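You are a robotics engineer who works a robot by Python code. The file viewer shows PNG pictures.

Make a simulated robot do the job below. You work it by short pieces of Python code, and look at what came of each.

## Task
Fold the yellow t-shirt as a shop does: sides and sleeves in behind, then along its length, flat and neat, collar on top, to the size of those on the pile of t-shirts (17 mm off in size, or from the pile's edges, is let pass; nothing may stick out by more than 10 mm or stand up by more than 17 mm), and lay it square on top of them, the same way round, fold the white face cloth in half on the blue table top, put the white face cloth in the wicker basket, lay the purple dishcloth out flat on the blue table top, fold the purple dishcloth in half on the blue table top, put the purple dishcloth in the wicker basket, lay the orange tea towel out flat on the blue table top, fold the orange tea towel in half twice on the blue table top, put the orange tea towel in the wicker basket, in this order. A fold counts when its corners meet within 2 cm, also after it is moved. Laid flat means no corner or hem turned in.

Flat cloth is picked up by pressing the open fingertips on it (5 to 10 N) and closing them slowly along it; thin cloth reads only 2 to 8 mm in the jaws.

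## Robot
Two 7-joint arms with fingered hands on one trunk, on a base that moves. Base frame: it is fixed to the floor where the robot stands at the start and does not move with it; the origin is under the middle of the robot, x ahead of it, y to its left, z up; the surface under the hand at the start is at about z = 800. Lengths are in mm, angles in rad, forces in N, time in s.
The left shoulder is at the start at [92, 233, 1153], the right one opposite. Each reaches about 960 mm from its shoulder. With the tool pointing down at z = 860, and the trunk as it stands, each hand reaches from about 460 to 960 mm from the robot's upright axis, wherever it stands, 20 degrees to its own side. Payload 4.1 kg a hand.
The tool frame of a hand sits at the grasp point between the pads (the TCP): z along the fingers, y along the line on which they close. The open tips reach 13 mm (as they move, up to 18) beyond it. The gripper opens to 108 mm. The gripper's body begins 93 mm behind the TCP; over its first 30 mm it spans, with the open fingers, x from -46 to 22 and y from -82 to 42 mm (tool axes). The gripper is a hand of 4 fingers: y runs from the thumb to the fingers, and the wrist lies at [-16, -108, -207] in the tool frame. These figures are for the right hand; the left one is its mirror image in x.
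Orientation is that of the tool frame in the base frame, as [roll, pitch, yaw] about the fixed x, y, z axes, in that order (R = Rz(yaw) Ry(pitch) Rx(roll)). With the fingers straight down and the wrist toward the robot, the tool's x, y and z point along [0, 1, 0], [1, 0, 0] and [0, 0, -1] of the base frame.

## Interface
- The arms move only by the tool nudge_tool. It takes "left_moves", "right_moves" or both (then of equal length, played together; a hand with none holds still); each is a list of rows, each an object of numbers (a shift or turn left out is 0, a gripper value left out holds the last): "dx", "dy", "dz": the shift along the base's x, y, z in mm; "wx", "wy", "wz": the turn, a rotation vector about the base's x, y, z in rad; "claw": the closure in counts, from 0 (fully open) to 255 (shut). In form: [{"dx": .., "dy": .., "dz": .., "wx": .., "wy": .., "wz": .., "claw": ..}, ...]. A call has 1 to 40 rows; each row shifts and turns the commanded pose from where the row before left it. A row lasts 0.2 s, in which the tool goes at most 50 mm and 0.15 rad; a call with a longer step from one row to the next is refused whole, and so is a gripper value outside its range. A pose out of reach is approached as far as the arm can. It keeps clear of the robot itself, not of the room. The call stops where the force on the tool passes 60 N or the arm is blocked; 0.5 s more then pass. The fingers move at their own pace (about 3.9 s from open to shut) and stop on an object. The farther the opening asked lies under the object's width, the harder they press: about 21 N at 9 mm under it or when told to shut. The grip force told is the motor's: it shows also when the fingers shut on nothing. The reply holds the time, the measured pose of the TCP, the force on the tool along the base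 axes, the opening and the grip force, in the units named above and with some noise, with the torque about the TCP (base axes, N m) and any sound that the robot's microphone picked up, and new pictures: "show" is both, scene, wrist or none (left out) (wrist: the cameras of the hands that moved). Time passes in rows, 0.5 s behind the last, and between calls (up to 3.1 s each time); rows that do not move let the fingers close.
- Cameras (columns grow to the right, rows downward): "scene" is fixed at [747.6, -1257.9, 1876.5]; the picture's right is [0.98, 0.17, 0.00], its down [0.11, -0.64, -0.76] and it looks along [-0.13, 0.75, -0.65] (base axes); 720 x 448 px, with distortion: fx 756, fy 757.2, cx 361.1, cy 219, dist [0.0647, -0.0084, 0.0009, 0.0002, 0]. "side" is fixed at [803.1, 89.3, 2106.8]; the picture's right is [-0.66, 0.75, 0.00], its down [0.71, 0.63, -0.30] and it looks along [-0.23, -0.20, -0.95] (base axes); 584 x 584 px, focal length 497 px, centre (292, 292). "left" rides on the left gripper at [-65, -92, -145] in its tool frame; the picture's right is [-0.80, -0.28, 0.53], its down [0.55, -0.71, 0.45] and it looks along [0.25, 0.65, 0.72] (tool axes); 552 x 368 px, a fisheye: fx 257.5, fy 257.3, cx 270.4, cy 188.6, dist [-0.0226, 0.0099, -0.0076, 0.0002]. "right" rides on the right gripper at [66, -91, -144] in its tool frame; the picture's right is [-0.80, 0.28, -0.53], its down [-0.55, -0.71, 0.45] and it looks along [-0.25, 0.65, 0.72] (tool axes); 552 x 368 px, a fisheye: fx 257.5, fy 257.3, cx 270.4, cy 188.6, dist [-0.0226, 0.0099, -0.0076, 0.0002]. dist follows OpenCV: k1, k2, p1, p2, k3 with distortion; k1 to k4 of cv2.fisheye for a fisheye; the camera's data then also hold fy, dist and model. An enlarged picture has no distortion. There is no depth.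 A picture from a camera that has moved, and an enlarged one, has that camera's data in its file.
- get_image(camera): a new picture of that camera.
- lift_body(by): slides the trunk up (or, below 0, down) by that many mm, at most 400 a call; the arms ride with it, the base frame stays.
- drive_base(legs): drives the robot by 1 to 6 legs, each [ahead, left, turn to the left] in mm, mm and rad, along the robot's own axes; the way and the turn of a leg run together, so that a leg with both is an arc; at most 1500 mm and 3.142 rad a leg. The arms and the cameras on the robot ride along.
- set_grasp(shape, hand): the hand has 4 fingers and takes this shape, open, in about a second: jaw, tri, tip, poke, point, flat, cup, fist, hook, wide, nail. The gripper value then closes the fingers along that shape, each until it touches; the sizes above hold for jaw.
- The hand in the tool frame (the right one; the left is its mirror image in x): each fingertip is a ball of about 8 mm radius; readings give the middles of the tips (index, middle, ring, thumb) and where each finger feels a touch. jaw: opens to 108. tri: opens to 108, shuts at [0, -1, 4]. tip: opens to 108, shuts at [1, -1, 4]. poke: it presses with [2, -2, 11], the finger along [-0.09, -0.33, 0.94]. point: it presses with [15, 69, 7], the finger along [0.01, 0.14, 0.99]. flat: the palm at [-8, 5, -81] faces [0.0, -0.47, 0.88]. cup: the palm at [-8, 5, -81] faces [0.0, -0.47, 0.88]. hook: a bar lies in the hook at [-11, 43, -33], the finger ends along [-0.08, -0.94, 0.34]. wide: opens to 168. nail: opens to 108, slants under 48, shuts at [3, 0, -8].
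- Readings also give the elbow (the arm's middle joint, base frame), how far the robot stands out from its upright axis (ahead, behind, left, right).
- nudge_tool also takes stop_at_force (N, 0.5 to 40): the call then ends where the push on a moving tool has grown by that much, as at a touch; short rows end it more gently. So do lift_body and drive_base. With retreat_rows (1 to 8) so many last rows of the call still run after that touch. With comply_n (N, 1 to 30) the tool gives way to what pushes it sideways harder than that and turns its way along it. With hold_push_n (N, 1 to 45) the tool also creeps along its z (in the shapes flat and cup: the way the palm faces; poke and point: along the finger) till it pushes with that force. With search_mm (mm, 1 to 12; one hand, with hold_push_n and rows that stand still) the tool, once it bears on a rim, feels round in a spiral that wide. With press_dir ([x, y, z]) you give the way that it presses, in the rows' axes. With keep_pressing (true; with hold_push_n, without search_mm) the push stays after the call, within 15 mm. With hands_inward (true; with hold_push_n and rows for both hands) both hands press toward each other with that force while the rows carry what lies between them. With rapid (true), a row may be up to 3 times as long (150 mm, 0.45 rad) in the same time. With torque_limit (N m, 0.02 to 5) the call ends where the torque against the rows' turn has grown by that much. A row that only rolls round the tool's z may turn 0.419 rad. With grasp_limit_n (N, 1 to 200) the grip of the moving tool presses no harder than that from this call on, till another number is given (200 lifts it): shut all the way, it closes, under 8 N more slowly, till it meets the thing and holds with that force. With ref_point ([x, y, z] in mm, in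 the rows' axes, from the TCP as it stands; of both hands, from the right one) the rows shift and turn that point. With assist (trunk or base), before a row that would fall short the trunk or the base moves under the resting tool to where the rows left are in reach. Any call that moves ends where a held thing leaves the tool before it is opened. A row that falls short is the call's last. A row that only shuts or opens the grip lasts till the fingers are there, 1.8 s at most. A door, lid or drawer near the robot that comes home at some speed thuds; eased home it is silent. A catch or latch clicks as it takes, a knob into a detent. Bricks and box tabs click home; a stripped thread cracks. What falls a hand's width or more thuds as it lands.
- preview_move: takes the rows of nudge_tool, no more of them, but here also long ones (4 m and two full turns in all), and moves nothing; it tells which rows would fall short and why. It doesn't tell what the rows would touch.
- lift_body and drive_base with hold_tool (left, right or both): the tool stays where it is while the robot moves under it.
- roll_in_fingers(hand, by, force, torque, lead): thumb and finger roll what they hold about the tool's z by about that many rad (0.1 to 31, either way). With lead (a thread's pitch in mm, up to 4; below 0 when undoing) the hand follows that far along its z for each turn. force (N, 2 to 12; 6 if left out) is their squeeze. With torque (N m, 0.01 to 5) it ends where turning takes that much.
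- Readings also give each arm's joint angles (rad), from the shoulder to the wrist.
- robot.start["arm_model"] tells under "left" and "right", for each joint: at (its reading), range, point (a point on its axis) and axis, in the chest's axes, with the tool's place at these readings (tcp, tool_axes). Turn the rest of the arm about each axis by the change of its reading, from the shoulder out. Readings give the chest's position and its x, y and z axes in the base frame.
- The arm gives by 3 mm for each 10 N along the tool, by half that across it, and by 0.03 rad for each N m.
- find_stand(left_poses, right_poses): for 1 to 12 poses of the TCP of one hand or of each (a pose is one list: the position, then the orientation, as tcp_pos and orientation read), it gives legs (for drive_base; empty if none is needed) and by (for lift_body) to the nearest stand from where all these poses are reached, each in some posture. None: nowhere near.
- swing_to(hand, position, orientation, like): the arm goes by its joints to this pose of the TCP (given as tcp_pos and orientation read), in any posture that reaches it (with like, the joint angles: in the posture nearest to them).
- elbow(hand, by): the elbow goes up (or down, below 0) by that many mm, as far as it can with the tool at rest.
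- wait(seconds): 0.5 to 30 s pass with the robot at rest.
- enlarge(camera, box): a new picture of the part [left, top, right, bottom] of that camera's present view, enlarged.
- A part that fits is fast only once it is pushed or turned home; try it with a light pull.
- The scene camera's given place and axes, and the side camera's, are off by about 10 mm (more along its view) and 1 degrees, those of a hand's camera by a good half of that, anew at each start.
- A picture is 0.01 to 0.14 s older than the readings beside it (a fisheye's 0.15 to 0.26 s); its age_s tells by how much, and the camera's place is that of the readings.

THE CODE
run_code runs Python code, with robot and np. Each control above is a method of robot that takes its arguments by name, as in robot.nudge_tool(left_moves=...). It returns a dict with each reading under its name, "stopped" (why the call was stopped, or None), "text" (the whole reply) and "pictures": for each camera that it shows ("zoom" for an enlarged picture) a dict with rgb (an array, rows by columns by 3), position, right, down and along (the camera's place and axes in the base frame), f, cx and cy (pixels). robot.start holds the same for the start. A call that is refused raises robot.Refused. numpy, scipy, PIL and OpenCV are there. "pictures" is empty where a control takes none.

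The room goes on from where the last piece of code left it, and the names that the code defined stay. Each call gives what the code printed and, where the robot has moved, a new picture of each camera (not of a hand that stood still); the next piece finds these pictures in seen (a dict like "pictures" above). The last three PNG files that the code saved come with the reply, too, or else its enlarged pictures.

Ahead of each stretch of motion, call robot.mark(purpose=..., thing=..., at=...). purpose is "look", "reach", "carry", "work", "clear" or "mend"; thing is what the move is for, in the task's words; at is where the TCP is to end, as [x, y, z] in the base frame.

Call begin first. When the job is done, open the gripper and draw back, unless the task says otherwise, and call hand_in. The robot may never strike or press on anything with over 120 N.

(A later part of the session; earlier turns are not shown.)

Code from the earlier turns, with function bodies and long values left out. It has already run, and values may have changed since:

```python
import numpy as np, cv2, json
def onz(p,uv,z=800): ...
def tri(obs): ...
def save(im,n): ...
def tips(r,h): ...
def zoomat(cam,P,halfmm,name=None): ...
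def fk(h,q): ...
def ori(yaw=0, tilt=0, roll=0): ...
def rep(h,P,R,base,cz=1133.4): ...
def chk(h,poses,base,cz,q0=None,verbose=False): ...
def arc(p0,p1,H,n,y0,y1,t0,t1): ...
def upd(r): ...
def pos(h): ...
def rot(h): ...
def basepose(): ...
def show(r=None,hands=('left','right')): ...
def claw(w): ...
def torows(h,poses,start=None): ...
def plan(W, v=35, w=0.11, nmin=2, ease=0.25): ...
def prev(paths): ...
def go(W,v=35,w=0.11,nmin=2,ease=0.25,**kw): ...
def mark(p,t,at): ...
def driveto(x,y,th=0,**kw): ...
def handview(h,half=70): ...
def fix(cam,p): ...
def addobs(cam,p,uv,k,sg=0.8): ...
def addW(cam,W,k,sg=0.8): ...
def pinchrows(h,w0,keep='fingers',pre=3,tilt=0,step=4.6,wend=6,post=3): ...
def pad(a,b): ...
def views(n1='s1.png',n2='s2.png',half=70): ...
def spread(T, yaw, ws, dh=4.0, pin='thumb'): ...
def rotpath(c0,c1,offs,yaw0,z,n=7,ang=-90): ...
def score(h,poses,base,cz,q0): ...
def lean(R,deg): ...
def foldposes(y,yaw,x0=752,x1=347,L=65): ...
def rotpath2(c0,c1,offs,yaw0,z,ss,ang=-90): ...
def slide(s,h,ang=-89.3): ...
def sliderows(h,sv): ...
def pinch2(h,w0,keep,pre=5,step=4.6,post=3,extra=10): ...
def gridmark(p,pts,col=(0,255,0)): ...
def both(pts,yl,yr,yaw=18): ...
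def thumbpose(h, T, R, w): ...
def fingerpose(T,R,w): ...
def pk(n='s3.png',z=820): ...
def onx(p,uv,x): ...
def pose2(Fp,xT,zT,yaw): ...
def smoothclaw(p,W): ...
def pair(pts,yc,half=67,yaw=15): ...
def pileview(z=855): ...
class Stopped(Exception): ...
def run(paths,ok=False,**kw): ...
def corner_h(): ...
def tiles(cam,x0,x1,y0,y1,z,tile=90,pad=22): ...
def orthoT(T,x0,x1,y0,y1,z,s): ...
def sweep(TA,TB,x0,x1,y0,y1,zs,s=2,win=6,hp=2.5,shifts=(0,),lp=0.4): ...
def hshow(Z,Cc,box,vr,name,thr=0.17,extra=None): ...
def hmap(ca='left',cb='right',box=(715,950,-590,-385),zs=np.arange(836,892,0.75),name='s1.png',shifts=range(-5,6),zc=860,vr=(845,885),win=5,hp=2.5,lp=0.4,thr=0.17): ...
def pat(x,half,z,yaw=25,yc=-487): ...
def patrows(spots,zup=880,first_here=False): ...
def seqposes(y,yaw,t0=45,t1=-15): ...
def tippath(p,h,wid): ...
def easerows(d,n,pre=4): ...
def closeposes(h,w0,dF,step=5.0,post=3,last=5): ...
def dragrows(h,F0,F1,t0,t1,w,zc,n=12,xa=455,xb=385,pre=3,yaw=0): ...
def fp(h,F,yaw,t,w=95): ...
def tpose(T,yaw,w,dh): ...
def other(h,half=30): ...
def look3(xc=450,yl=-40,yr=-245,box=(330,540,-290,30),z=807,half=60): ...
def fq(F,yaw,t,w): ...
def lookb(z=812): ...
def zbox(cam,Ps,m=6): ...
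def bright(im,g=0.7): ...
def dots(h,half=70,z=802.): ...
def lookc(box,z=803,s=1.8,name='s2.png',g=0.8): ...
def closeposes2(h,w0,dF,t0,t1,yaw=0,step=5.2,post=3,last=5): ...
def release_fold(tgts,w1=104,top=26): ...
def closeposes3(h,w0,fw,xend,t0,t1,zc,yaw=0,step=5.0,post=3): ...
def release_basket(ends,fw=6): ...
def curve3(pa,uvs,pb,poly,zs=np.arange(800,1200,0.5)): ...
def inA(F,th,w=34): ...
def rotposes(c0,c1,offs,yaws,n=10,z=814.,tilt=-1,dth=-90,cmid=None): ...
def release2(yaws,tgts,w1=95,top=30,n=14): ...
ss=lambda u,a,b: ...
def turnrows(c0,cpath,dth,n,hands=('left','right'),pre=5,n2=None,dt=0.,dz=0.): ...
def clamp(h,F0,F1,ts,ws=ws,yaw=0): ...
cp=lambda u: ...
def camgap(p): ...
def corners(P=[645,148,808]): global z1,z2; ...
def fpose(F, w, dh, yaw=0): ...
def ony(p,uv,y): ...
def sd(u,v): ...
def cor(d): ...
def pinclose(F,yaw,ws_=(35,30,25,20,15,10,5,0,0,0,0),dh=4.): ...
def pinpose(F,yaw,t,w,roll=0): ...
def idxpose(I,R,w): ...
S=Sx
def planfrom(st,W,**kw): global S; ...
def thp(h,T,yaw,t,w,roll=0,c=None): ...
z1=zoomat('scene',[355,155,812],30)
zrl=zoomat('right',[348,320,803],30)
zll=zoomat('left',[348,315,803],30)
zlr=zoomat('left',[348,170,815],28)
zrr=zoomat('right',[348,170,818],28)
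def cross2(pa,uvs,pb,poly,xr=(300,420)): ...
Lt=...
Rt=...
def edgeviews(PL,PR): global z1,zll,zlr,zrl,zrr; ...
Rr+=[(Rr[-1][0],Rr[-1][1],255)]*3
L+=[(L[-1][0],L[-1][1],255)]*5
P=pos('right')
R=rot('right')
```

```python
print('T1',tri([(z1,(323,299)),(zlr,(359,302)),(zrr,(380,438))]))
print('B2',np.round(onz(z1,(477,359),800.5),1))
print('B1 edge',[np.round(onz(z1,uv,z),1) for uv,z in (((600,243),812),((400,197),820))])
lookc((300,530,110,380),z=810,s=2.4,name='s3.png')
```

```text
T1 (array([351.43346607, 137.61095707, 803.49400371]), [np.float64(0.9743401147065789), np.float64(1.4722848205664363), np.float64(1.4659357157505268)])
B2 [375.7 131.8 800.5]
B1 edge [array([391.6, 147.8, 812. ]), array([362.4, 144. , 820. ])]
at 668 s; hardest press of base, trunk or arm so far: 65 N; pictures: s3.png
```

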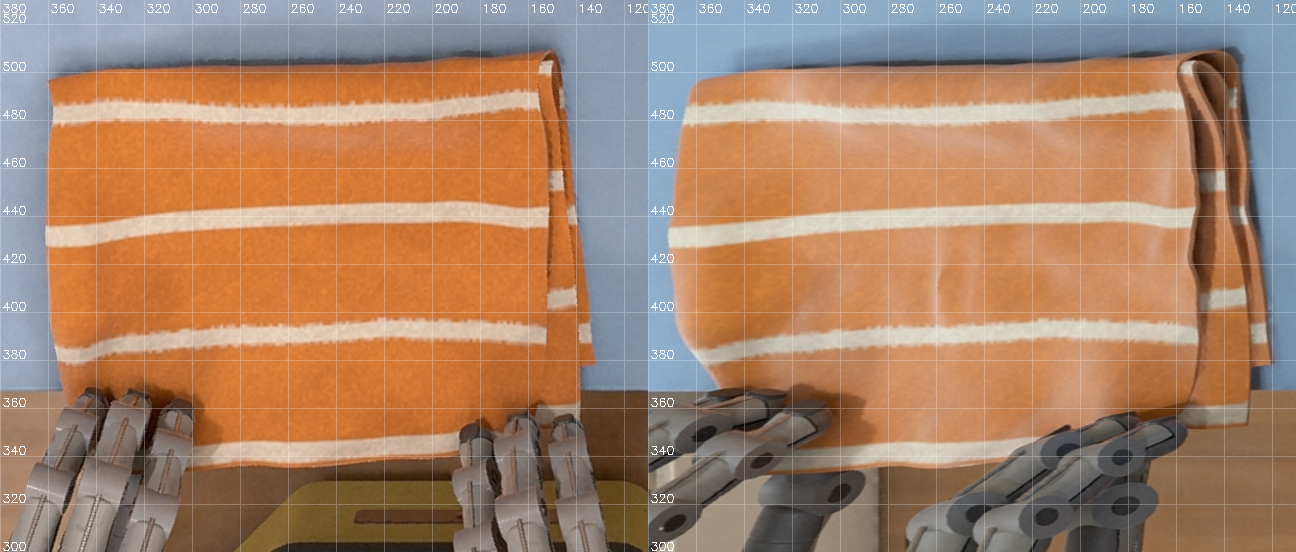

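```python
P=pos('right'); R=rot('right')
go({'right':[(P+[0,-13,0],R)]},v=2.2,ease=0.2); show()
edgeviews([348,322,808],[350,152,817]); lookc((300,530,110,380),z=810,s=2.4,name='s3.png')
save(bright(np.hstack([z1['rgb'],cv2.resize(zrr['rgb'],(450,450))])),'s1.png')
```

```text
t 669.8 stopped None base [-221.3, 239.4, -0.005] cz 1177.2
  left [351.1, 313.2, 811.0] yaw/tilt/roll [-13.7  57.6  -0.4] F [1.1, 1.9, 1.9] w 10.2 gf 3.2 q [ 0.29  0.64 -1.1   1.78 -1.33 -0.89  1.94]
     tips [[-9.1, 9.6, 4.3], [9.8, 11.5, 3.2], [26.5, 8.0, 0.6], [-0.5, -10.4, 2.4]] {}
  right [348.6, 154.8, 828.8] yaw/tilt/roll [14.1 58.1 -0.1] F [1.4, 1.3, -0.8] w 0.0 gf 14.4 q [ 1.05  0.73 -2.09  1.88 -0.91 -1.64  2.32]
     tips [[8.8, 3.9, 4.7], [-10.6, 2.3, 5.1], [-27.7, 1.4, 0.3], [1.3, -8.3, 5.3]] {}
at 670 s; hardest press of base, trunk or arm so far: 65 N; pictures: scene, right, side, s2.png, s3.png, s1.png
```

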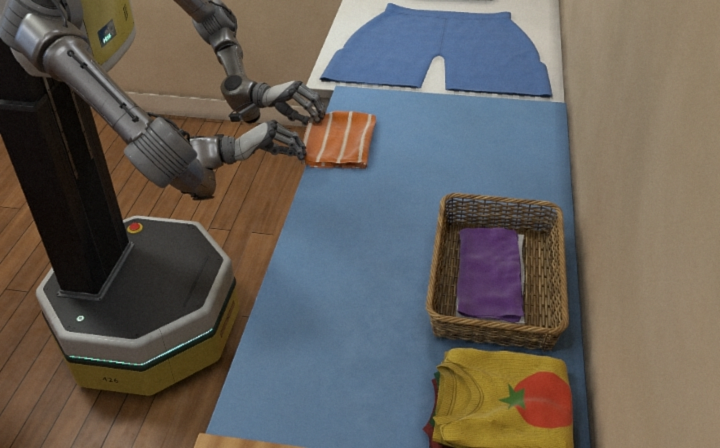

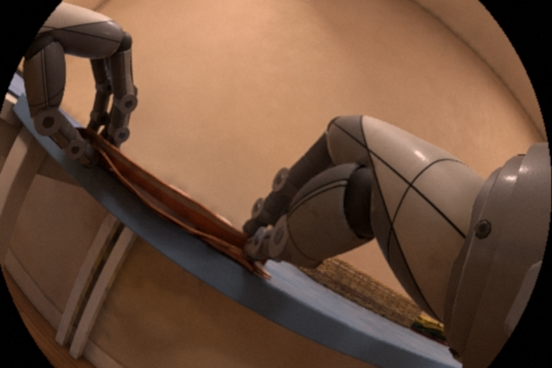

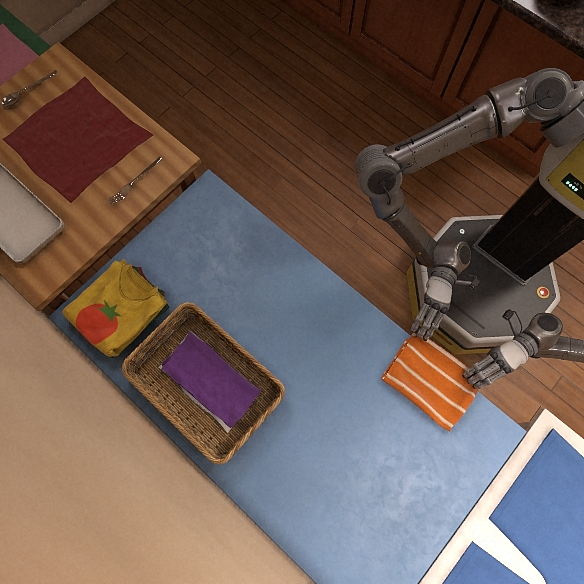

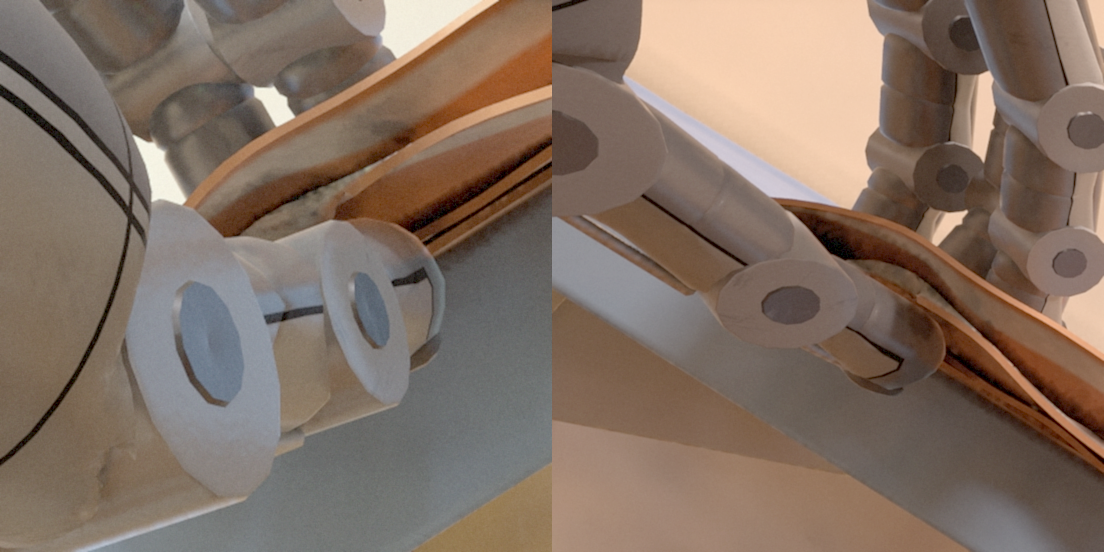

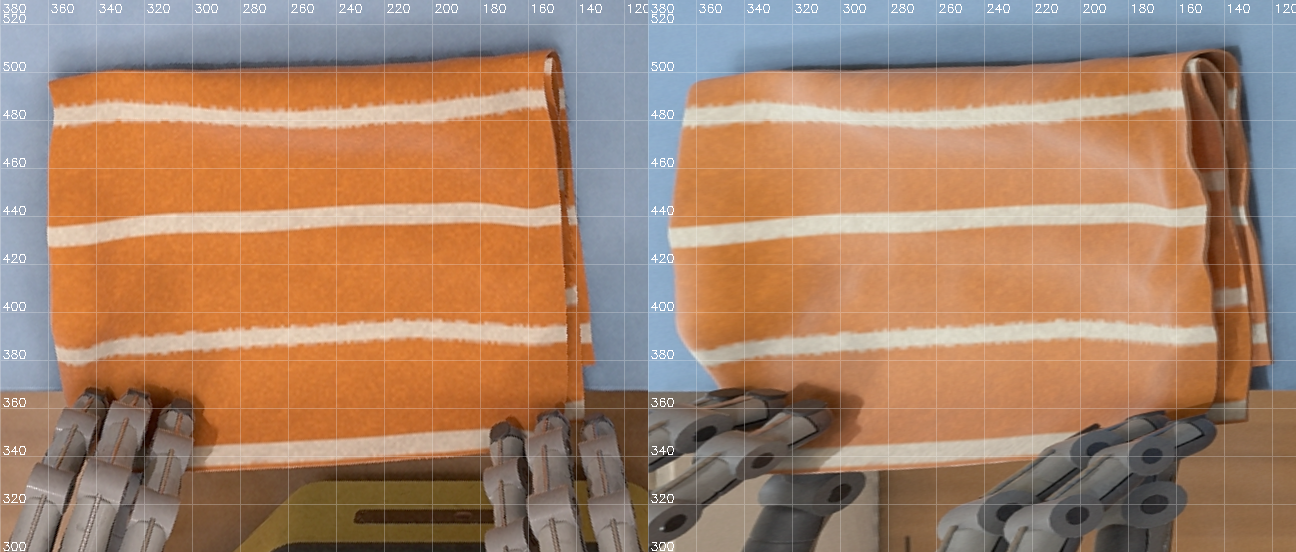

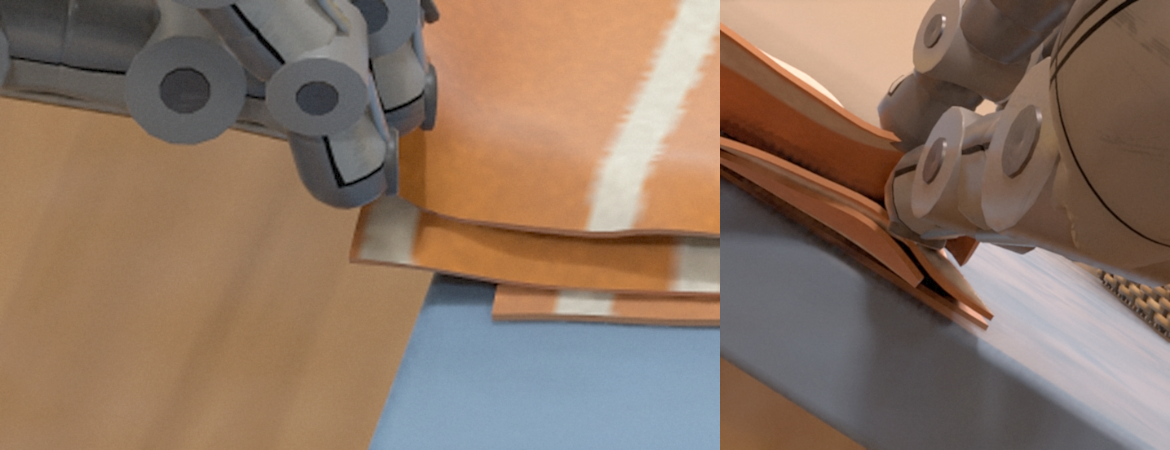

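```python
P=pos('right'); R=rot('right')
go({'right':[(P+[0.5,-13,0],R)]},v=2.0,ease=0.2); show()
edgeviews([348,322,808],[350,145,817]); lookc((300,530,110,380),z=810,s=2.4,name='s3.png')
save(bright(np.hstack([z1['rgb'],cv2.resize(zrr['rgb'],(450,450))])),'s1.png')
```

```text
t 672.1 stopped None base [-221.3, 239.4, -0.005] cz 1177.2
  left [351.2, 313.2, 810.9] yaw/tilt/roll [-13.7  57.6  -0.4] F [1.0, 2.1, 1.7] w 10.2 gf 3.2 q [ 0.29  0.64 -1.1   1.78 -1.33 -0.89  1.94]
     tips [[-9.0, 9.8, 2.7], [9.8, 11.5, 3.2], [27.5, 5.7, 0.6], [-0.5, -10.4, 2.4]] {}
  right [349.2, 142.1, 828.7] yaw/tilt/roll [14.1 58.1 -0.1] F [0.8, 1.9, -1.0] w 0.0 gf 13.7 q [ 1.04  0.76 -2.1   1.88 -0.93 -1.62  2.34]
     tips [[8.8, 3.9, 4.7], [-10.6, 2.3, 5.1], [-27.7, 1.4, 0.3], [1.3, -8.3, 5.3]] {}
at 672 s; hardest press of base, trunk or arm so far: 65 N; pictures: scene, right, side, s2.png, s3.png, s1.png
```

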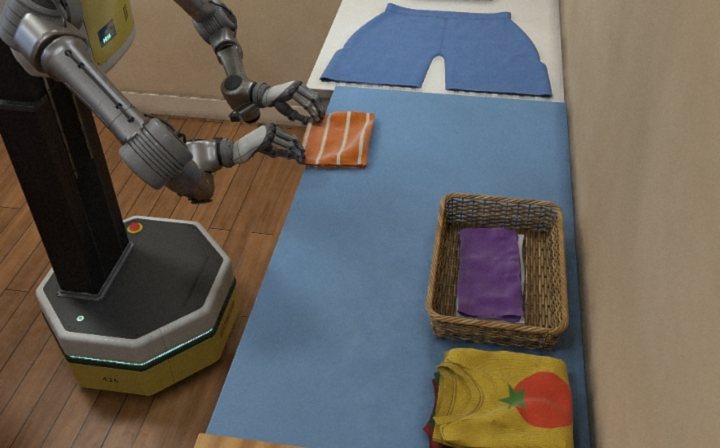

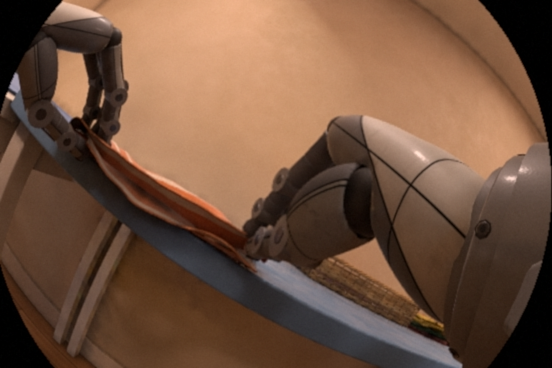

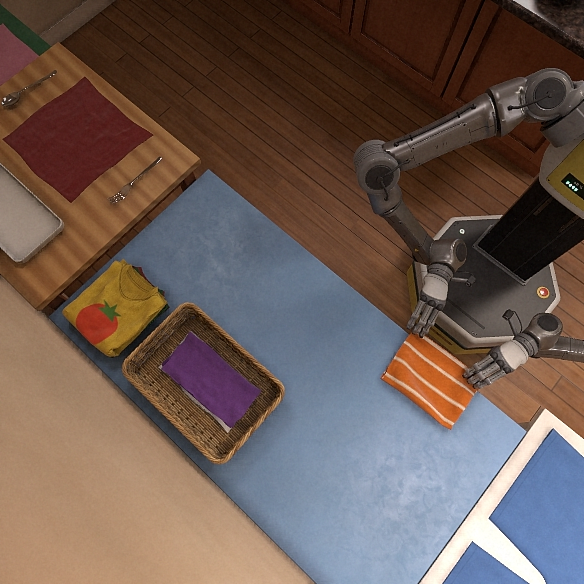

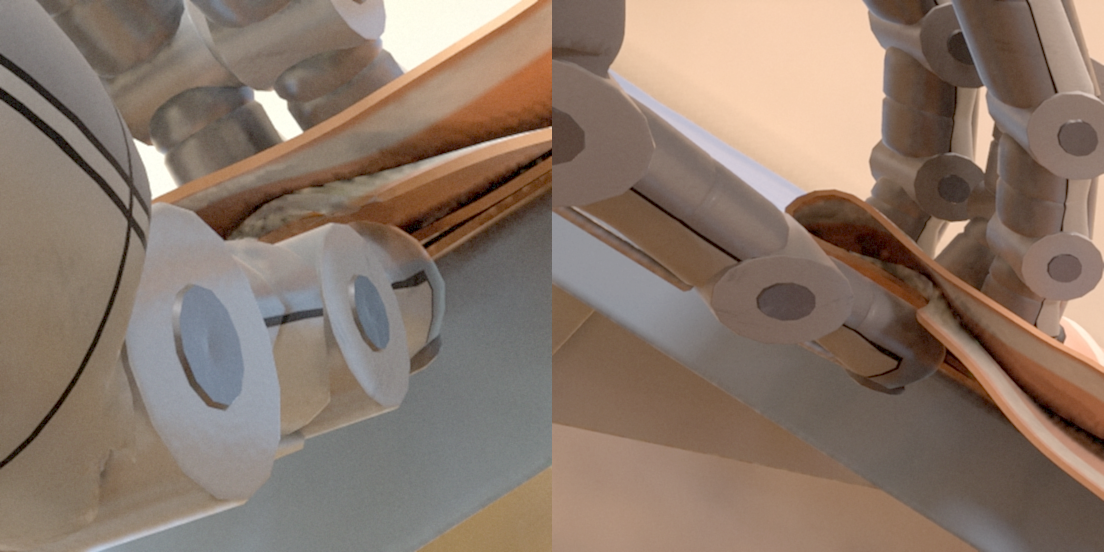

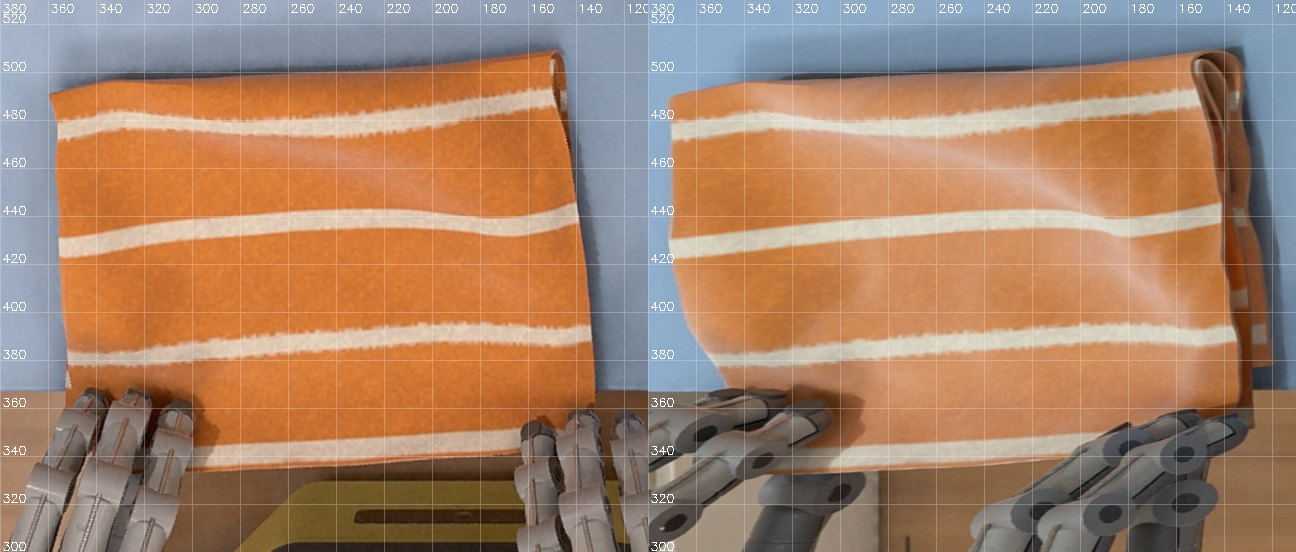

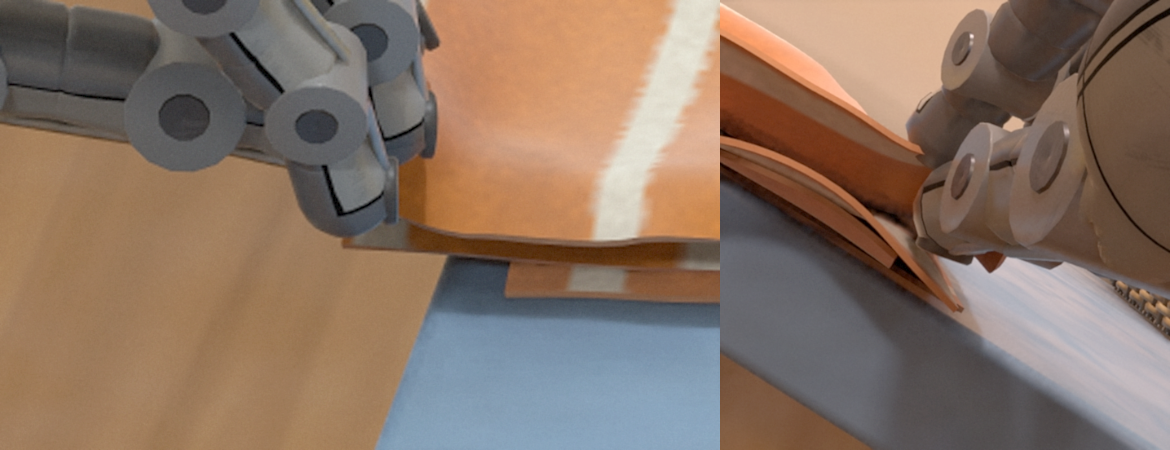

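```python
Rt=[([352,143.6,818.5],58,0),([357,144,817.5],58,0),([361,144.3,816.5],58,0),([361,144.3,816.5],58,6),([360,144.3,816],58,13),([357,144.3,815.5],58,20),([350,144.5,815],57,26),([341,145,813],56,32),([333,146,808],55,38),([330,148,798],55,44),([335,150,790],56,44),([344,151,788],57,42)]
Rr=[thp('right',T,14,t,max(w,1),c=(255 if w==0 else None)) for T,t,w in Rt]
print(np.round(Rr[0][0]-pos('right'),1)); print(tippath({'right':Rr},'right',1))
mark('mend','orange tea towel',Rr[-1][0]); run({'right':Rr}); show(hands=('right',)); print(np.round(tips(S,'right'),1))
edgeviews([348,322,808],[350,150,810]); save(bright(np.hstack([z1['rgb'],cv2.resize(zoomat('side',[355,150,808],40)['rgb'],(450,450))])),'s1.png')
```

```text
[ 5.2  1.2 -1.6]
[[362. 832. 352. 819.]
 [367. 831. 357. 818.]
 [371. 830. 361. 817.]
 [373. 834. 361. 817.]
 [376. 840. 359. 816.]
 [376. 845. 356. 816.]
 [373. 849. 349. 815.]
 [368. 852. 340. 813.]
 [364. 852. 332. 808.]
 [364. 846. 329. 798.]
 [368. 839. 334. 790.]
 [375. 836. 343. 788.]]
t 675.0 stopped None base [-221.3, 239.4, -0.005] cz 1178.0
  right [356.2, 156.7, 813.4] yaw/tilt/roll [14.3 56.9  0.1] F [-0.2, 0.2, -1.7] w 38.4 gf 0.1 q [ 1.04  0.72 -2.09  1.83 -0.9  -1.6   2.35]
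     tips [[9.1, 28.4, 4.8], [-8.4, 28.4, 4.8], [-27.7, 28.8, 0.1], [-2.7, -27.8, 3.7]] {}
[[372.9 170.4 834.6]
 [377.2 153.4 834.6]
 [378.4 133.8 837.4]
 [345.1 151.1 788.1]]
at 675 s; hardest press of base, trunk or arm so far: 65 N; pictures: scene, right, side, s2.png, s3.png, s1.png
```

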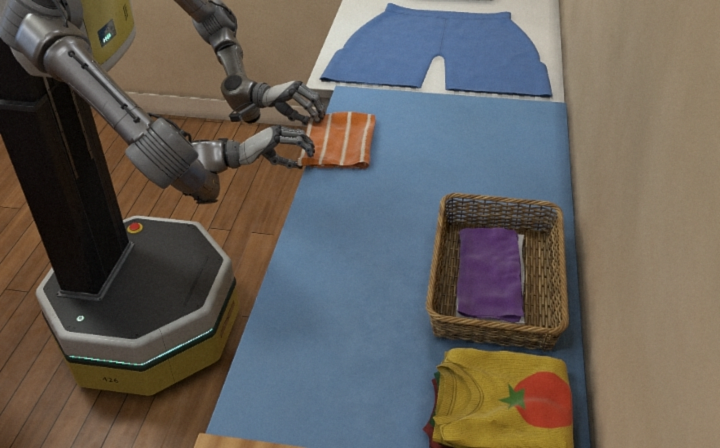

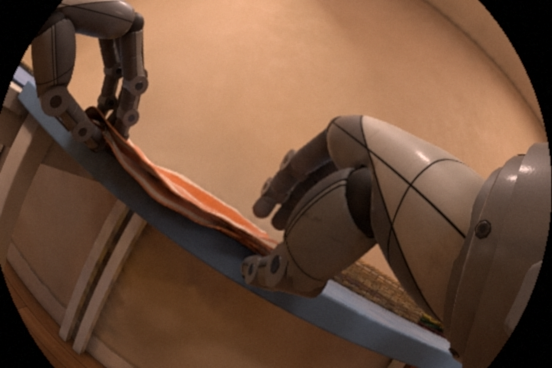

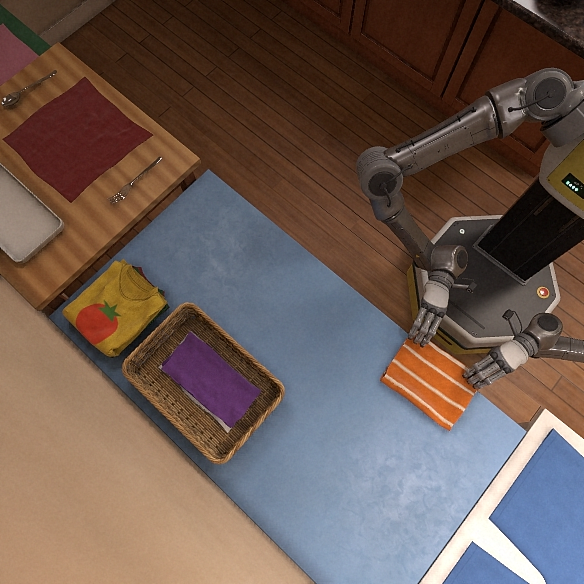

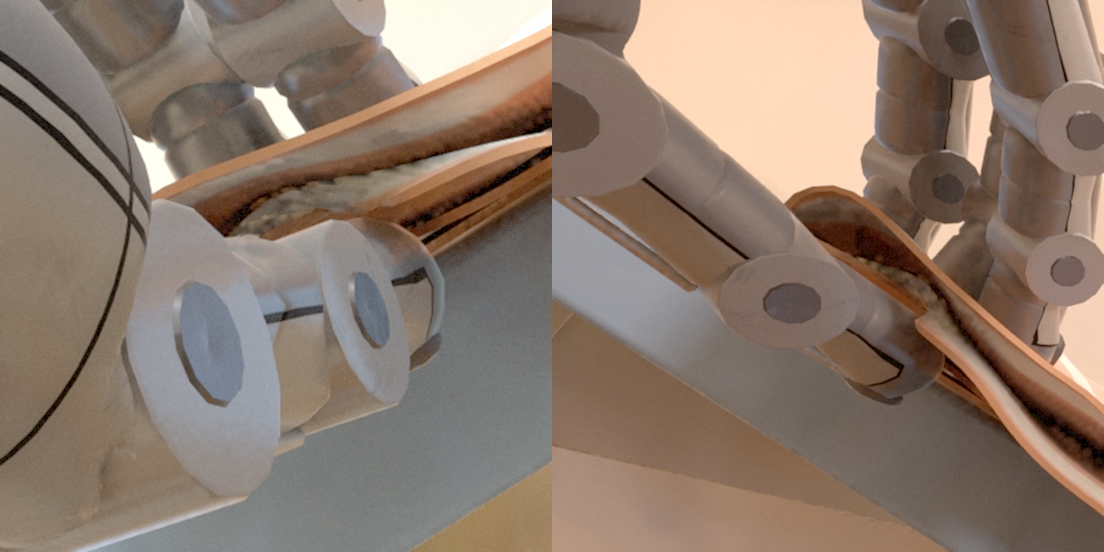

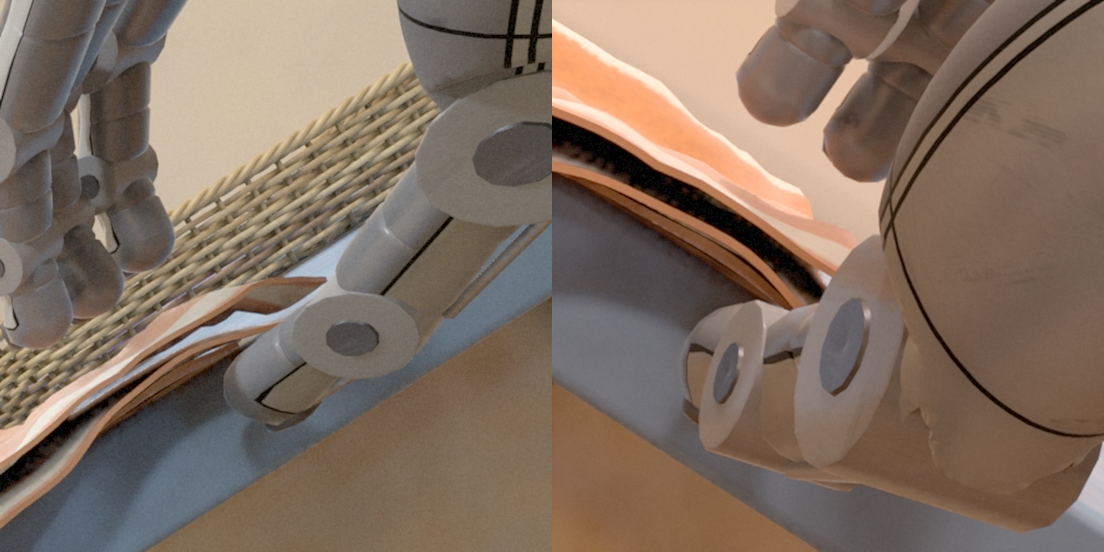

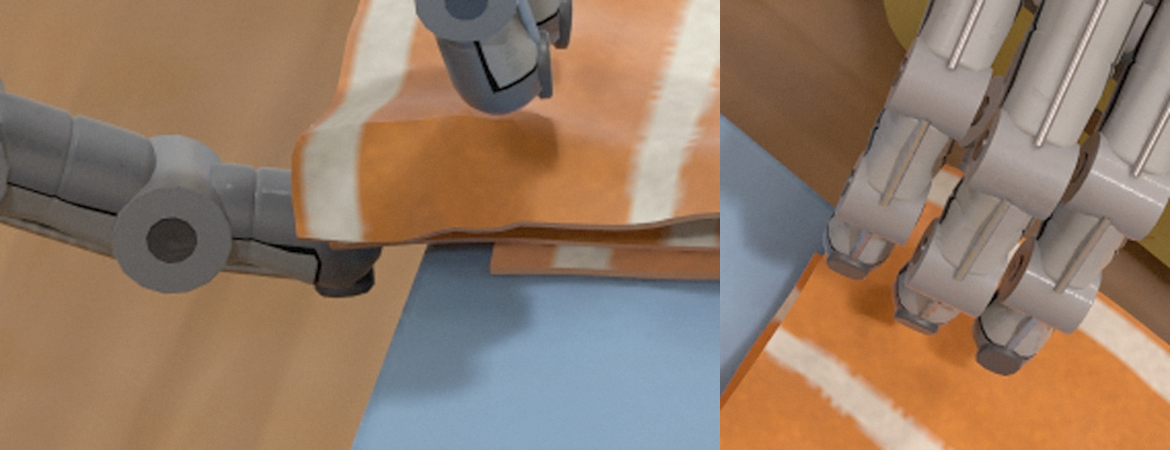

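```python
print('B1',tri([(z1,(297,238)),(zlr,(327,279))])); print('T1',[np.round(onz(z1,(332,247),z),1) for z in (802,804,806)])
Rt=[([351,151,789],57,37),([353.5,151,793],57,32),([353.5,151,797.5],57,27),([353,151,801],57,22),([352.5,151,803],56,17),([352,151,804],55,12),([352,151,804],54,7),([352,151,804],54,3)]
Rr=[thp('right',T,14,t,w) for T,t,w in Rt]; Rr+=[(Rr[-1][0],Rr[-1][1],255)]*3
run({'right':Rr,'left':[(pos('left')+[0,0,min(1,i/6)*2],rot('left'),255) for i in range(len(Rr))]},grasp_limit_n=13); show(); print(np.round(tips(S,'left'),1),np.round(tips(S,'right'),1))
edgeviews([348,322,808],[352,152,812])
```

```text
B1 (array([345.5022649 , 133.10401596, 802.55612581]), [np.float64(0.07318661901658483), np.float64(0.07318661901655872)])
T1 [array([351. , 132.5, 802. ]), array([351.7, 129.9, 804. ]), array([352.5, 127.3, 806. ])]
t 678.5 stopped None base [-221.3, 239.4, -0.005] cz 1178.2
  left [350.8, 313.8, 813.2] yaw/tilt/roll [-13.7  57.6  -0.5] F [1.2, 2.1, 1.9] w 6.8 gf 12.3 q [ 0.28  0.64 -1.09  1.78 -1.33 -0.89  1.94]
     tips [[-9.6, 9.4, 4.3], [10.1, 10.1, 2.9], [27.5, 5.7, 0.6], [-1.6, -7.5, 2.1]] {}
  right [355.9, 151.1, 814.3] yaw/tilt/roll [13.5 54.4  0.4] F [-0.6, -0.1, 1.5] w 0.0 gf 13.0 q [ 1.05  0.74 -2.09  1.87 -0.86 -1.58  2.34]
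     tips [[10.8, 2.2, 3.9], [-10.2, 3.5, 6.1], [-27.8, 1.3, -0.2], [-0.4, -9.9, 4.7]] {}
[[356.9 302.4 818.9]
 [360.9 321.7 820.1]
 [361.  339.6 817.6]
 [348.2 312.8 805.7]] [[357.6 162.7 813.9]
 [365.1 142.9 813.6]
 [363.1 124.2 815.4]
 [354.1 150.3 803.5]]
at 679 s; hardest press of base, trunk or arm so far: 65 N; pictures: scene, right, left, side, s1.png, s2.png, s3.png
```

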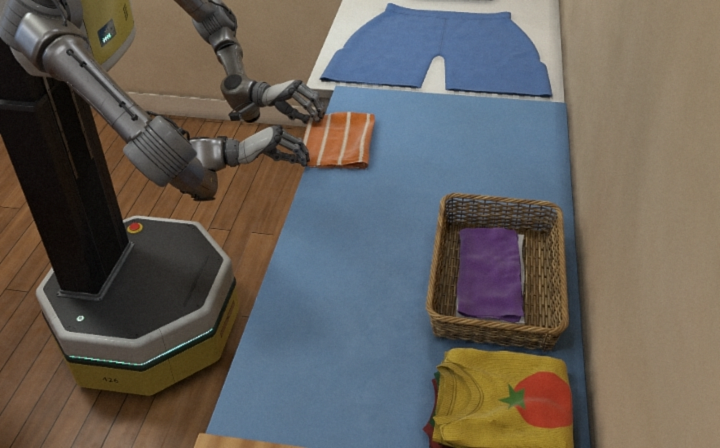

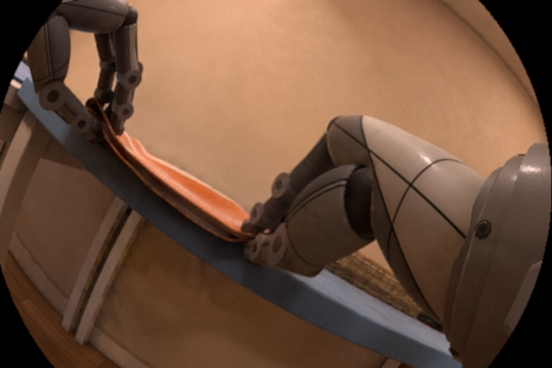

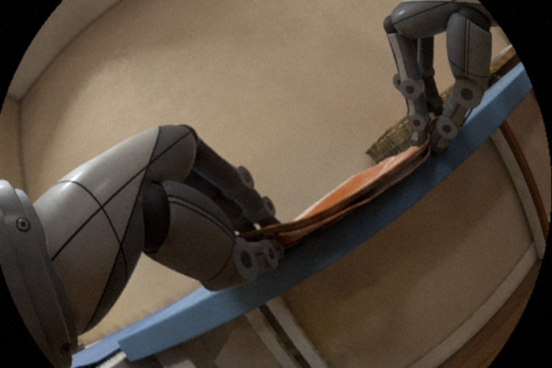

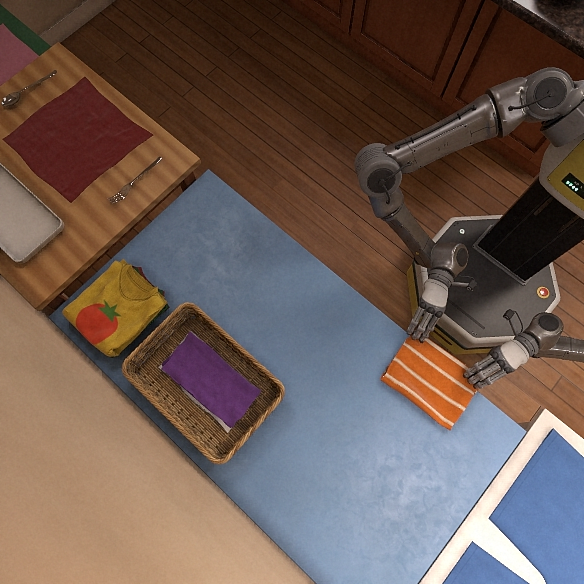

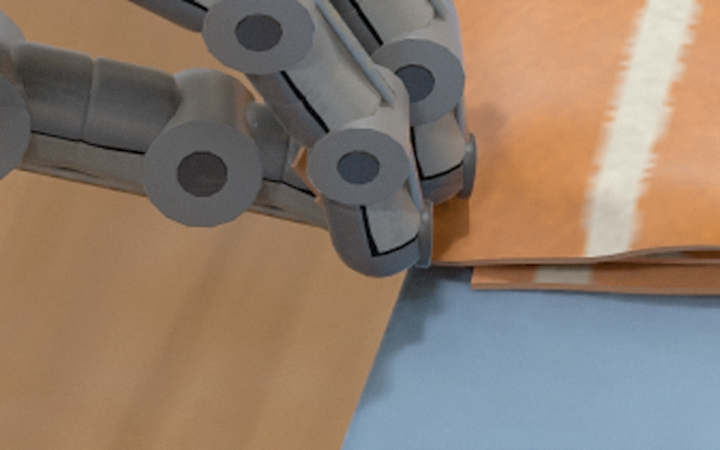

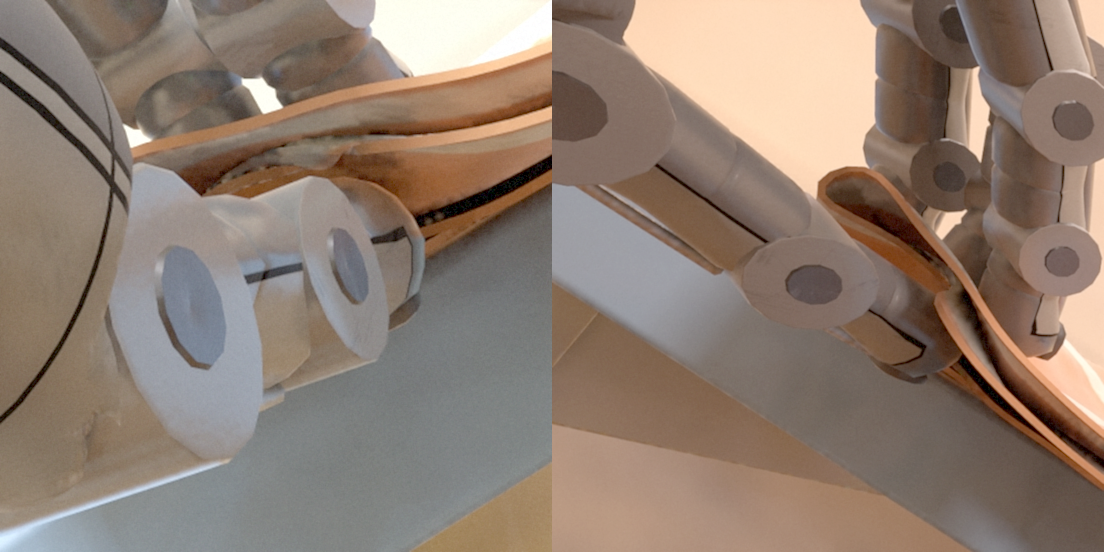

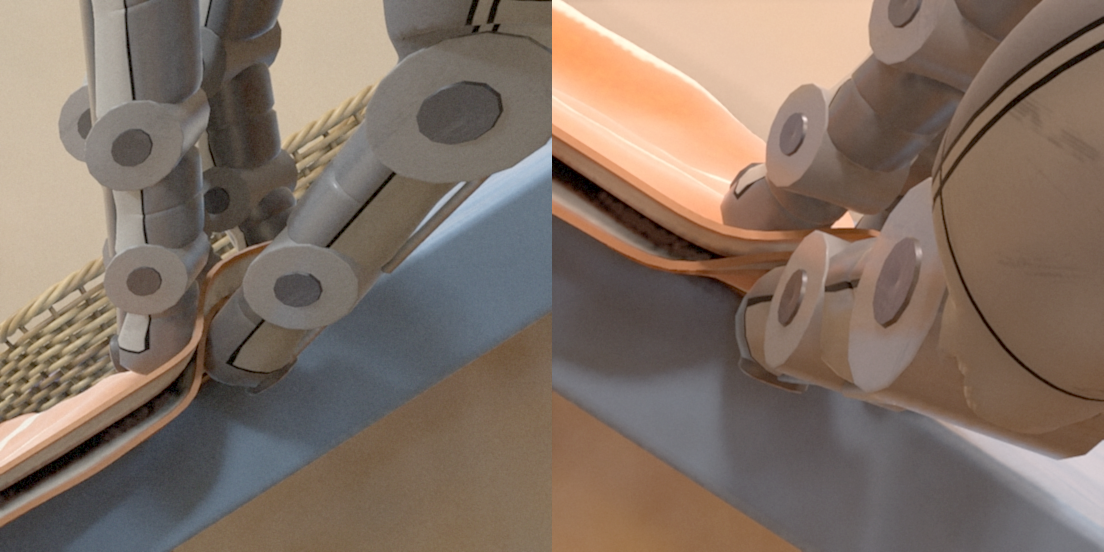

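```python
cz=S['chest position'][2]
for bx in (-221,-185):
  for h,y,yw in (('left',314,-10),('right',151,10)):
    for x,z,t in ((370,1000,10),(345,1120,-10),(335,1120,-15),(335,1070,-15),(645,825,-22),(352,812,58)):
        print(bx,rep(h,np.array([x,y,z],float),ori(yw,t),[bx,239,0],cz),t)
```

```text
-221 l [ 370  314 1000] e=0 m=0.18(j4) q=[ 1.3  0.9 -1.4  2.3  0.6 -1.4  1.6] el=[ 185  693 1184] 10
-221 l [ 345  314 1120] e=0 m=0.33(j4) q=[ 1.7  1.  -1.3  2.2  1.4 -1.4  1.4] el=[ 177  670 1321] -10
-221 l [ 335  314 1120] e=0 m=0.37(j4) q=[ 1.7  1.  -1.2  2.1  1.5 -1.5  1.4] el=[ 183  665 1314] -15
-221 l [ 335  314 1070] e=0 m=0.33(j4) q=[ 1.6  1.  -1.3  2.2  1.4 -1.4  1.4] el=[ 188  668 1290] -15
-221 l [645 314 825] e=35 m=0.33(j4) q=[ 1.4  0.2 -1.5  0.4  1.6 -1.   0.4] el=[ 241  404 1123] -22
-221 l [352 314 812] e=0 m=0.74(j4) q=[ 0.4  0.7 -1.3  1.8 -1.2 -1.1  2. ] el=[ 16 678 893] 58
-221 r [ 370  151 1000] e=0 m=0.17(j4) q=[ 1.2  0.9 -1.3  2.3  0.6 -1.5  1.5] el=[ 176 -225 1155] 10
-221 r [ 345  151 1120] e=0 m=0.32(j4) q=[ 1.7  1.  -1.3  2.2  1.5 -1.4  1.4] el=[ 165 -202 1333] -10
-221 r [ 335  151 1120] e=0 m=0.36(j4) q=[ 1.8  1.  -1.4  2.2  1.6 -1.4  1.4] el=[ 166 -195 1343] -15
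-221 r [ 335  151 1070] e=0 m=0.31(j4) q=[ 1.7  1.  -1.4  2.2  1.4 -1.4  1.4] el=[ 177 -199 1308] -15
-221 r [645 151 825] e=33 m=0.33(j4) q=[ 1.4  0.2 -1.5  0.4  1.6 -1.   0.3] el=[ 242   68 1123] -22
-221 r [352 151 812] e=0 m=0.64(j2) q=[-0.1  0.2 -0.5  1.7 -1.7 -0.3  1.9] el=[-158  -75  802] 58
-185 l [ 370  314 1000] e=0 m=0.07(j4) q=[ 1.3  0.9 -1.4  2.4  0.6 -1.5  1.6] el=[ 219  696 1174] 10
-185 l [ 345  314 1120] e=0 m=0.22(j4) q=[ 1.7  1.  -1.2  2.3  1.4 -1.5  1.5] el=[ 212  678 1310] -10
-185 l [ 335  314 1120] e=0 m=0.26(j4) q=[ 1.6  1.  -1.1  2.3  1.5 -1.6  1.5] el=[ 219  672 1300] -15
-185 l [ 335  314 1070] e=0 m=0.22(j4) q=[ 1.6  1.  -1.2  2.3  1.4 -1.5  1.5] el=[ 223  676 1278] -15
-185 l [645 314 825] e=11 m=0.33(j4) q=[ 1.4  0.1 -1.5  0.4  1.6 -1.1  0.3] el=[ 277  401 1123] -22
-185 l [352 314 812] e=0 m=0.68(j4) q=[ 0.3  0.7 -1.3  1.8 -1.3 -1.1  1.9] el=[ 27 683 884] 58
-185 r [ 370  151 1000] e=0 m=0.06(j4) q=[ 1.2  1.  -1.3  2.5  0.6 -1.5  1.6] el=[ 209 -229 1164] 10
-185 r [ 345  151 1120] e=0 m=0.21(j4) q=[ 1.8  1.1 -1.3  2.3  1.5 -1.4  1.5] el=[ 194 -211 1336] -10
-185 r [ 335  151 1120] e=0 m=0.24(j4) q=[ 1.8  1.1 -1.3  2.3  1.6 -1.4  1.4] el=[ 192 -204 1350] -15
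-185 r [ 335  151 1070] e=0 m=0.20(j4) q=[ 1.7  1.  -1.4  2.3  1.4 -1.4  1.5] el=[ 205 -207 1314] -15
-185 r [645 151 825] e=10 m=0.33(j4) q=[ 1.4  0.2 -1.5  0.4  1.6 -1.1  0.3] el=[ 278   70 1123] -22
-185 r [352 151 812] e=0 m=0.20(j2) q=[-0.4 -0.2 -0.4  1.9 -0.5  0.   0.2] el=[-209   91  817] 58
at 679 s; hardest press of base, trunk or arm so far: 65 N; pictures: none, as the robot has not moved
```

```python
W={'left':[([351,313.8,830],ori(-13.5,52,-0.5)),([358,313.8,862],ori(-13,42,-1))],'right':[([353,151.1,831],ori(13.5,51,0.4)),([358,151,862],ori(13,42,1))]}
mark('mend','orange tea towel',[340,151,1120]); go(W,v=12,w=0.09); show()
z1=zoomat('scene',[375,150,825],45); zlr=zoomat('left',[365,160,830],55); zrl=zoomat('right',[365,240,830],80)
save(bright(z1['rgb']),'s1.png'); save(bright(np.hstack([zlr['rgb'],zrl['rgb']])),'s2.png')
```

```text
t 680.4 stopped None base [-221.3, 239.4, -0.005] cz 1177.5
  left [358.6, 313.1, 861.7] yaw/tilt/roll [-13.5  42.3  -0.5] F [0.7, 1.2, -0.2] w 6.8 gf 13.6 q [ 0.39  0.66 -1.08  2.08 -0.7  -1.03  1.41]
     tips [[-9.4, 7.9, 3.8], [10.1, 10.1, 2.9], [27.5, 5.7, 0.6], [-1.6, -7.5, 2.1]] {}
  right [358.0, 151.0, 861.8] yaw/tilt/roll [13.2 41.6  0.7] F [0.0, -0.7, -1.8] w 0.0 gf 13.0 q [ 1.2   0.86 -2.06  2.12 -0.59 -1.46  2.22]
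     tips [[10.8, 2.2, 3.9], [-10.2, 3.5, 6.1], [-27.8, 1.3, -0.2], [1.7, -11.4, 4.0]] {}
at 680 s; hardest press of base, trunk or arm so far: 65 N; pictures: scene, right, left, side, s1.png, s2.png
```

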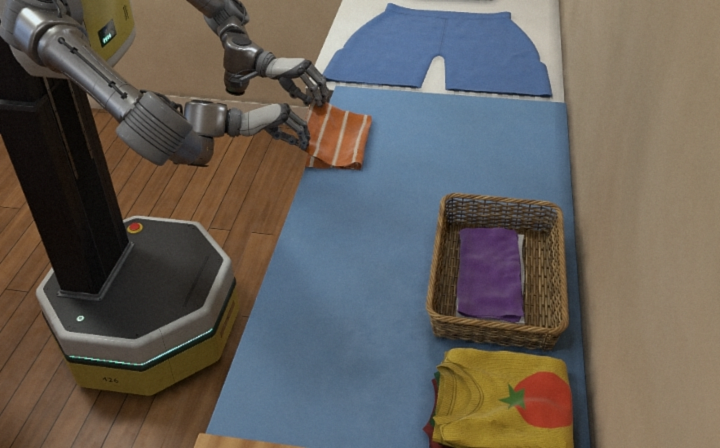

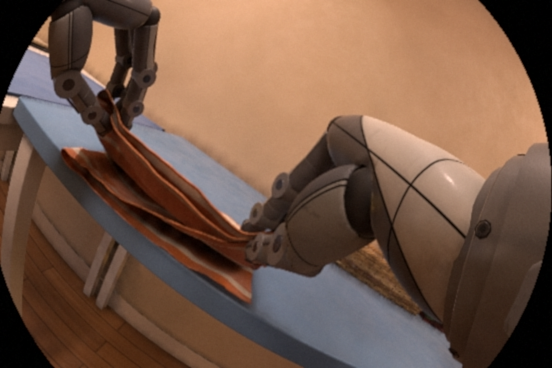

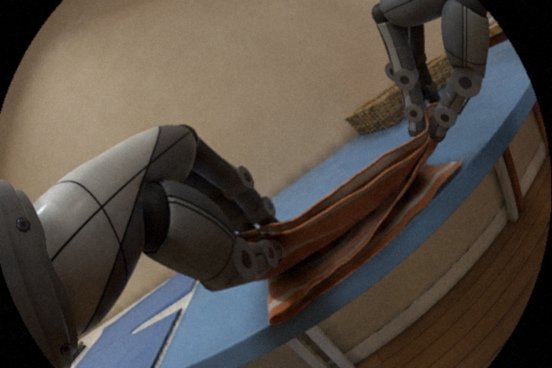

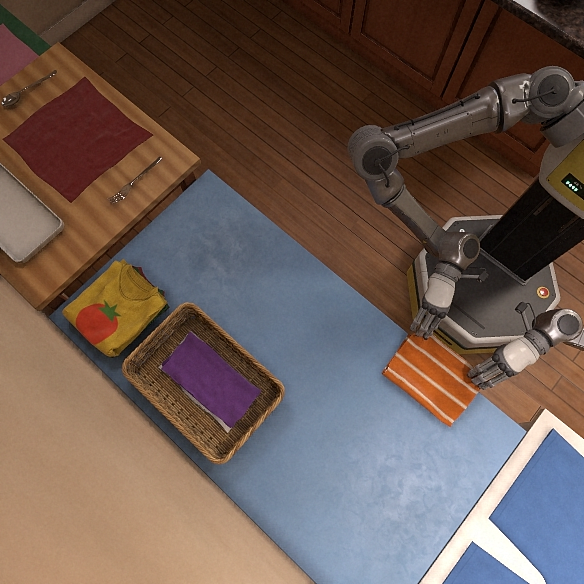

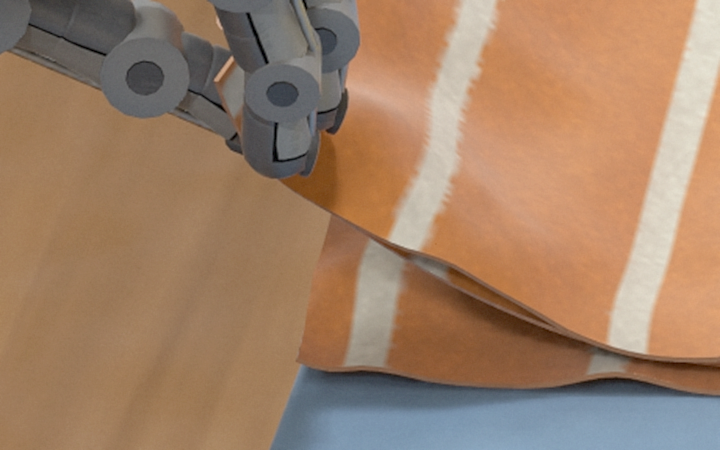

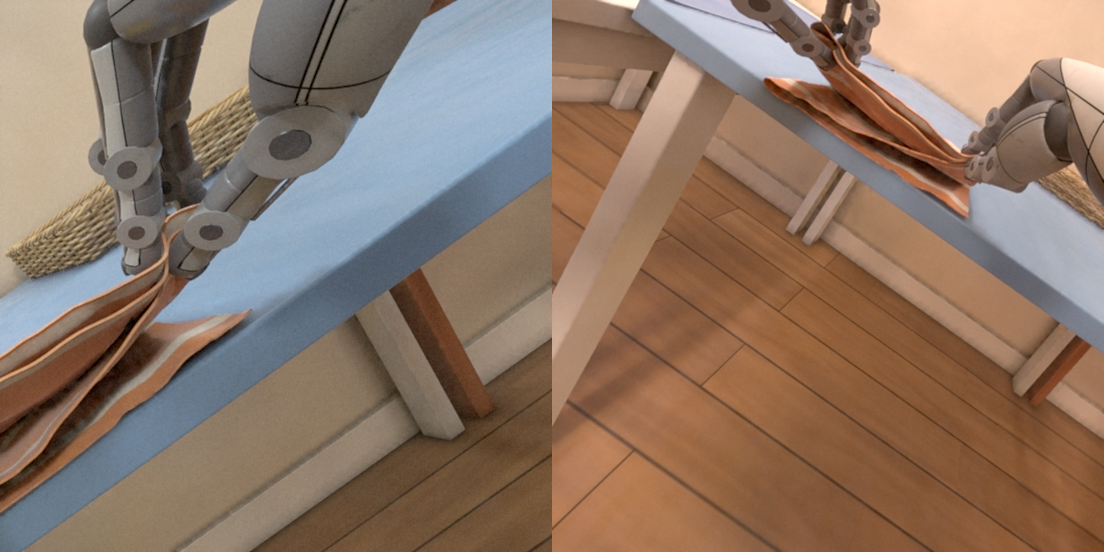

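```python
a=zoomat('left',[358,152,855],18); b=zoomat('right',[358,152,855],20); save(bright(np.hstack([a['rgb'],b['rgb']]),0.6),'s1.png')
save(bright(zoomat('scene',[358,145,858],20)['rgb']),'s2.png'); lookc((300,530,110,380),z=803,s=2.4,name='s3.png')
```

```text
at 681 s; hardest press of base, trunk or arm so far: 65 N; pictures: s1.png, s2.png, s3.png
```

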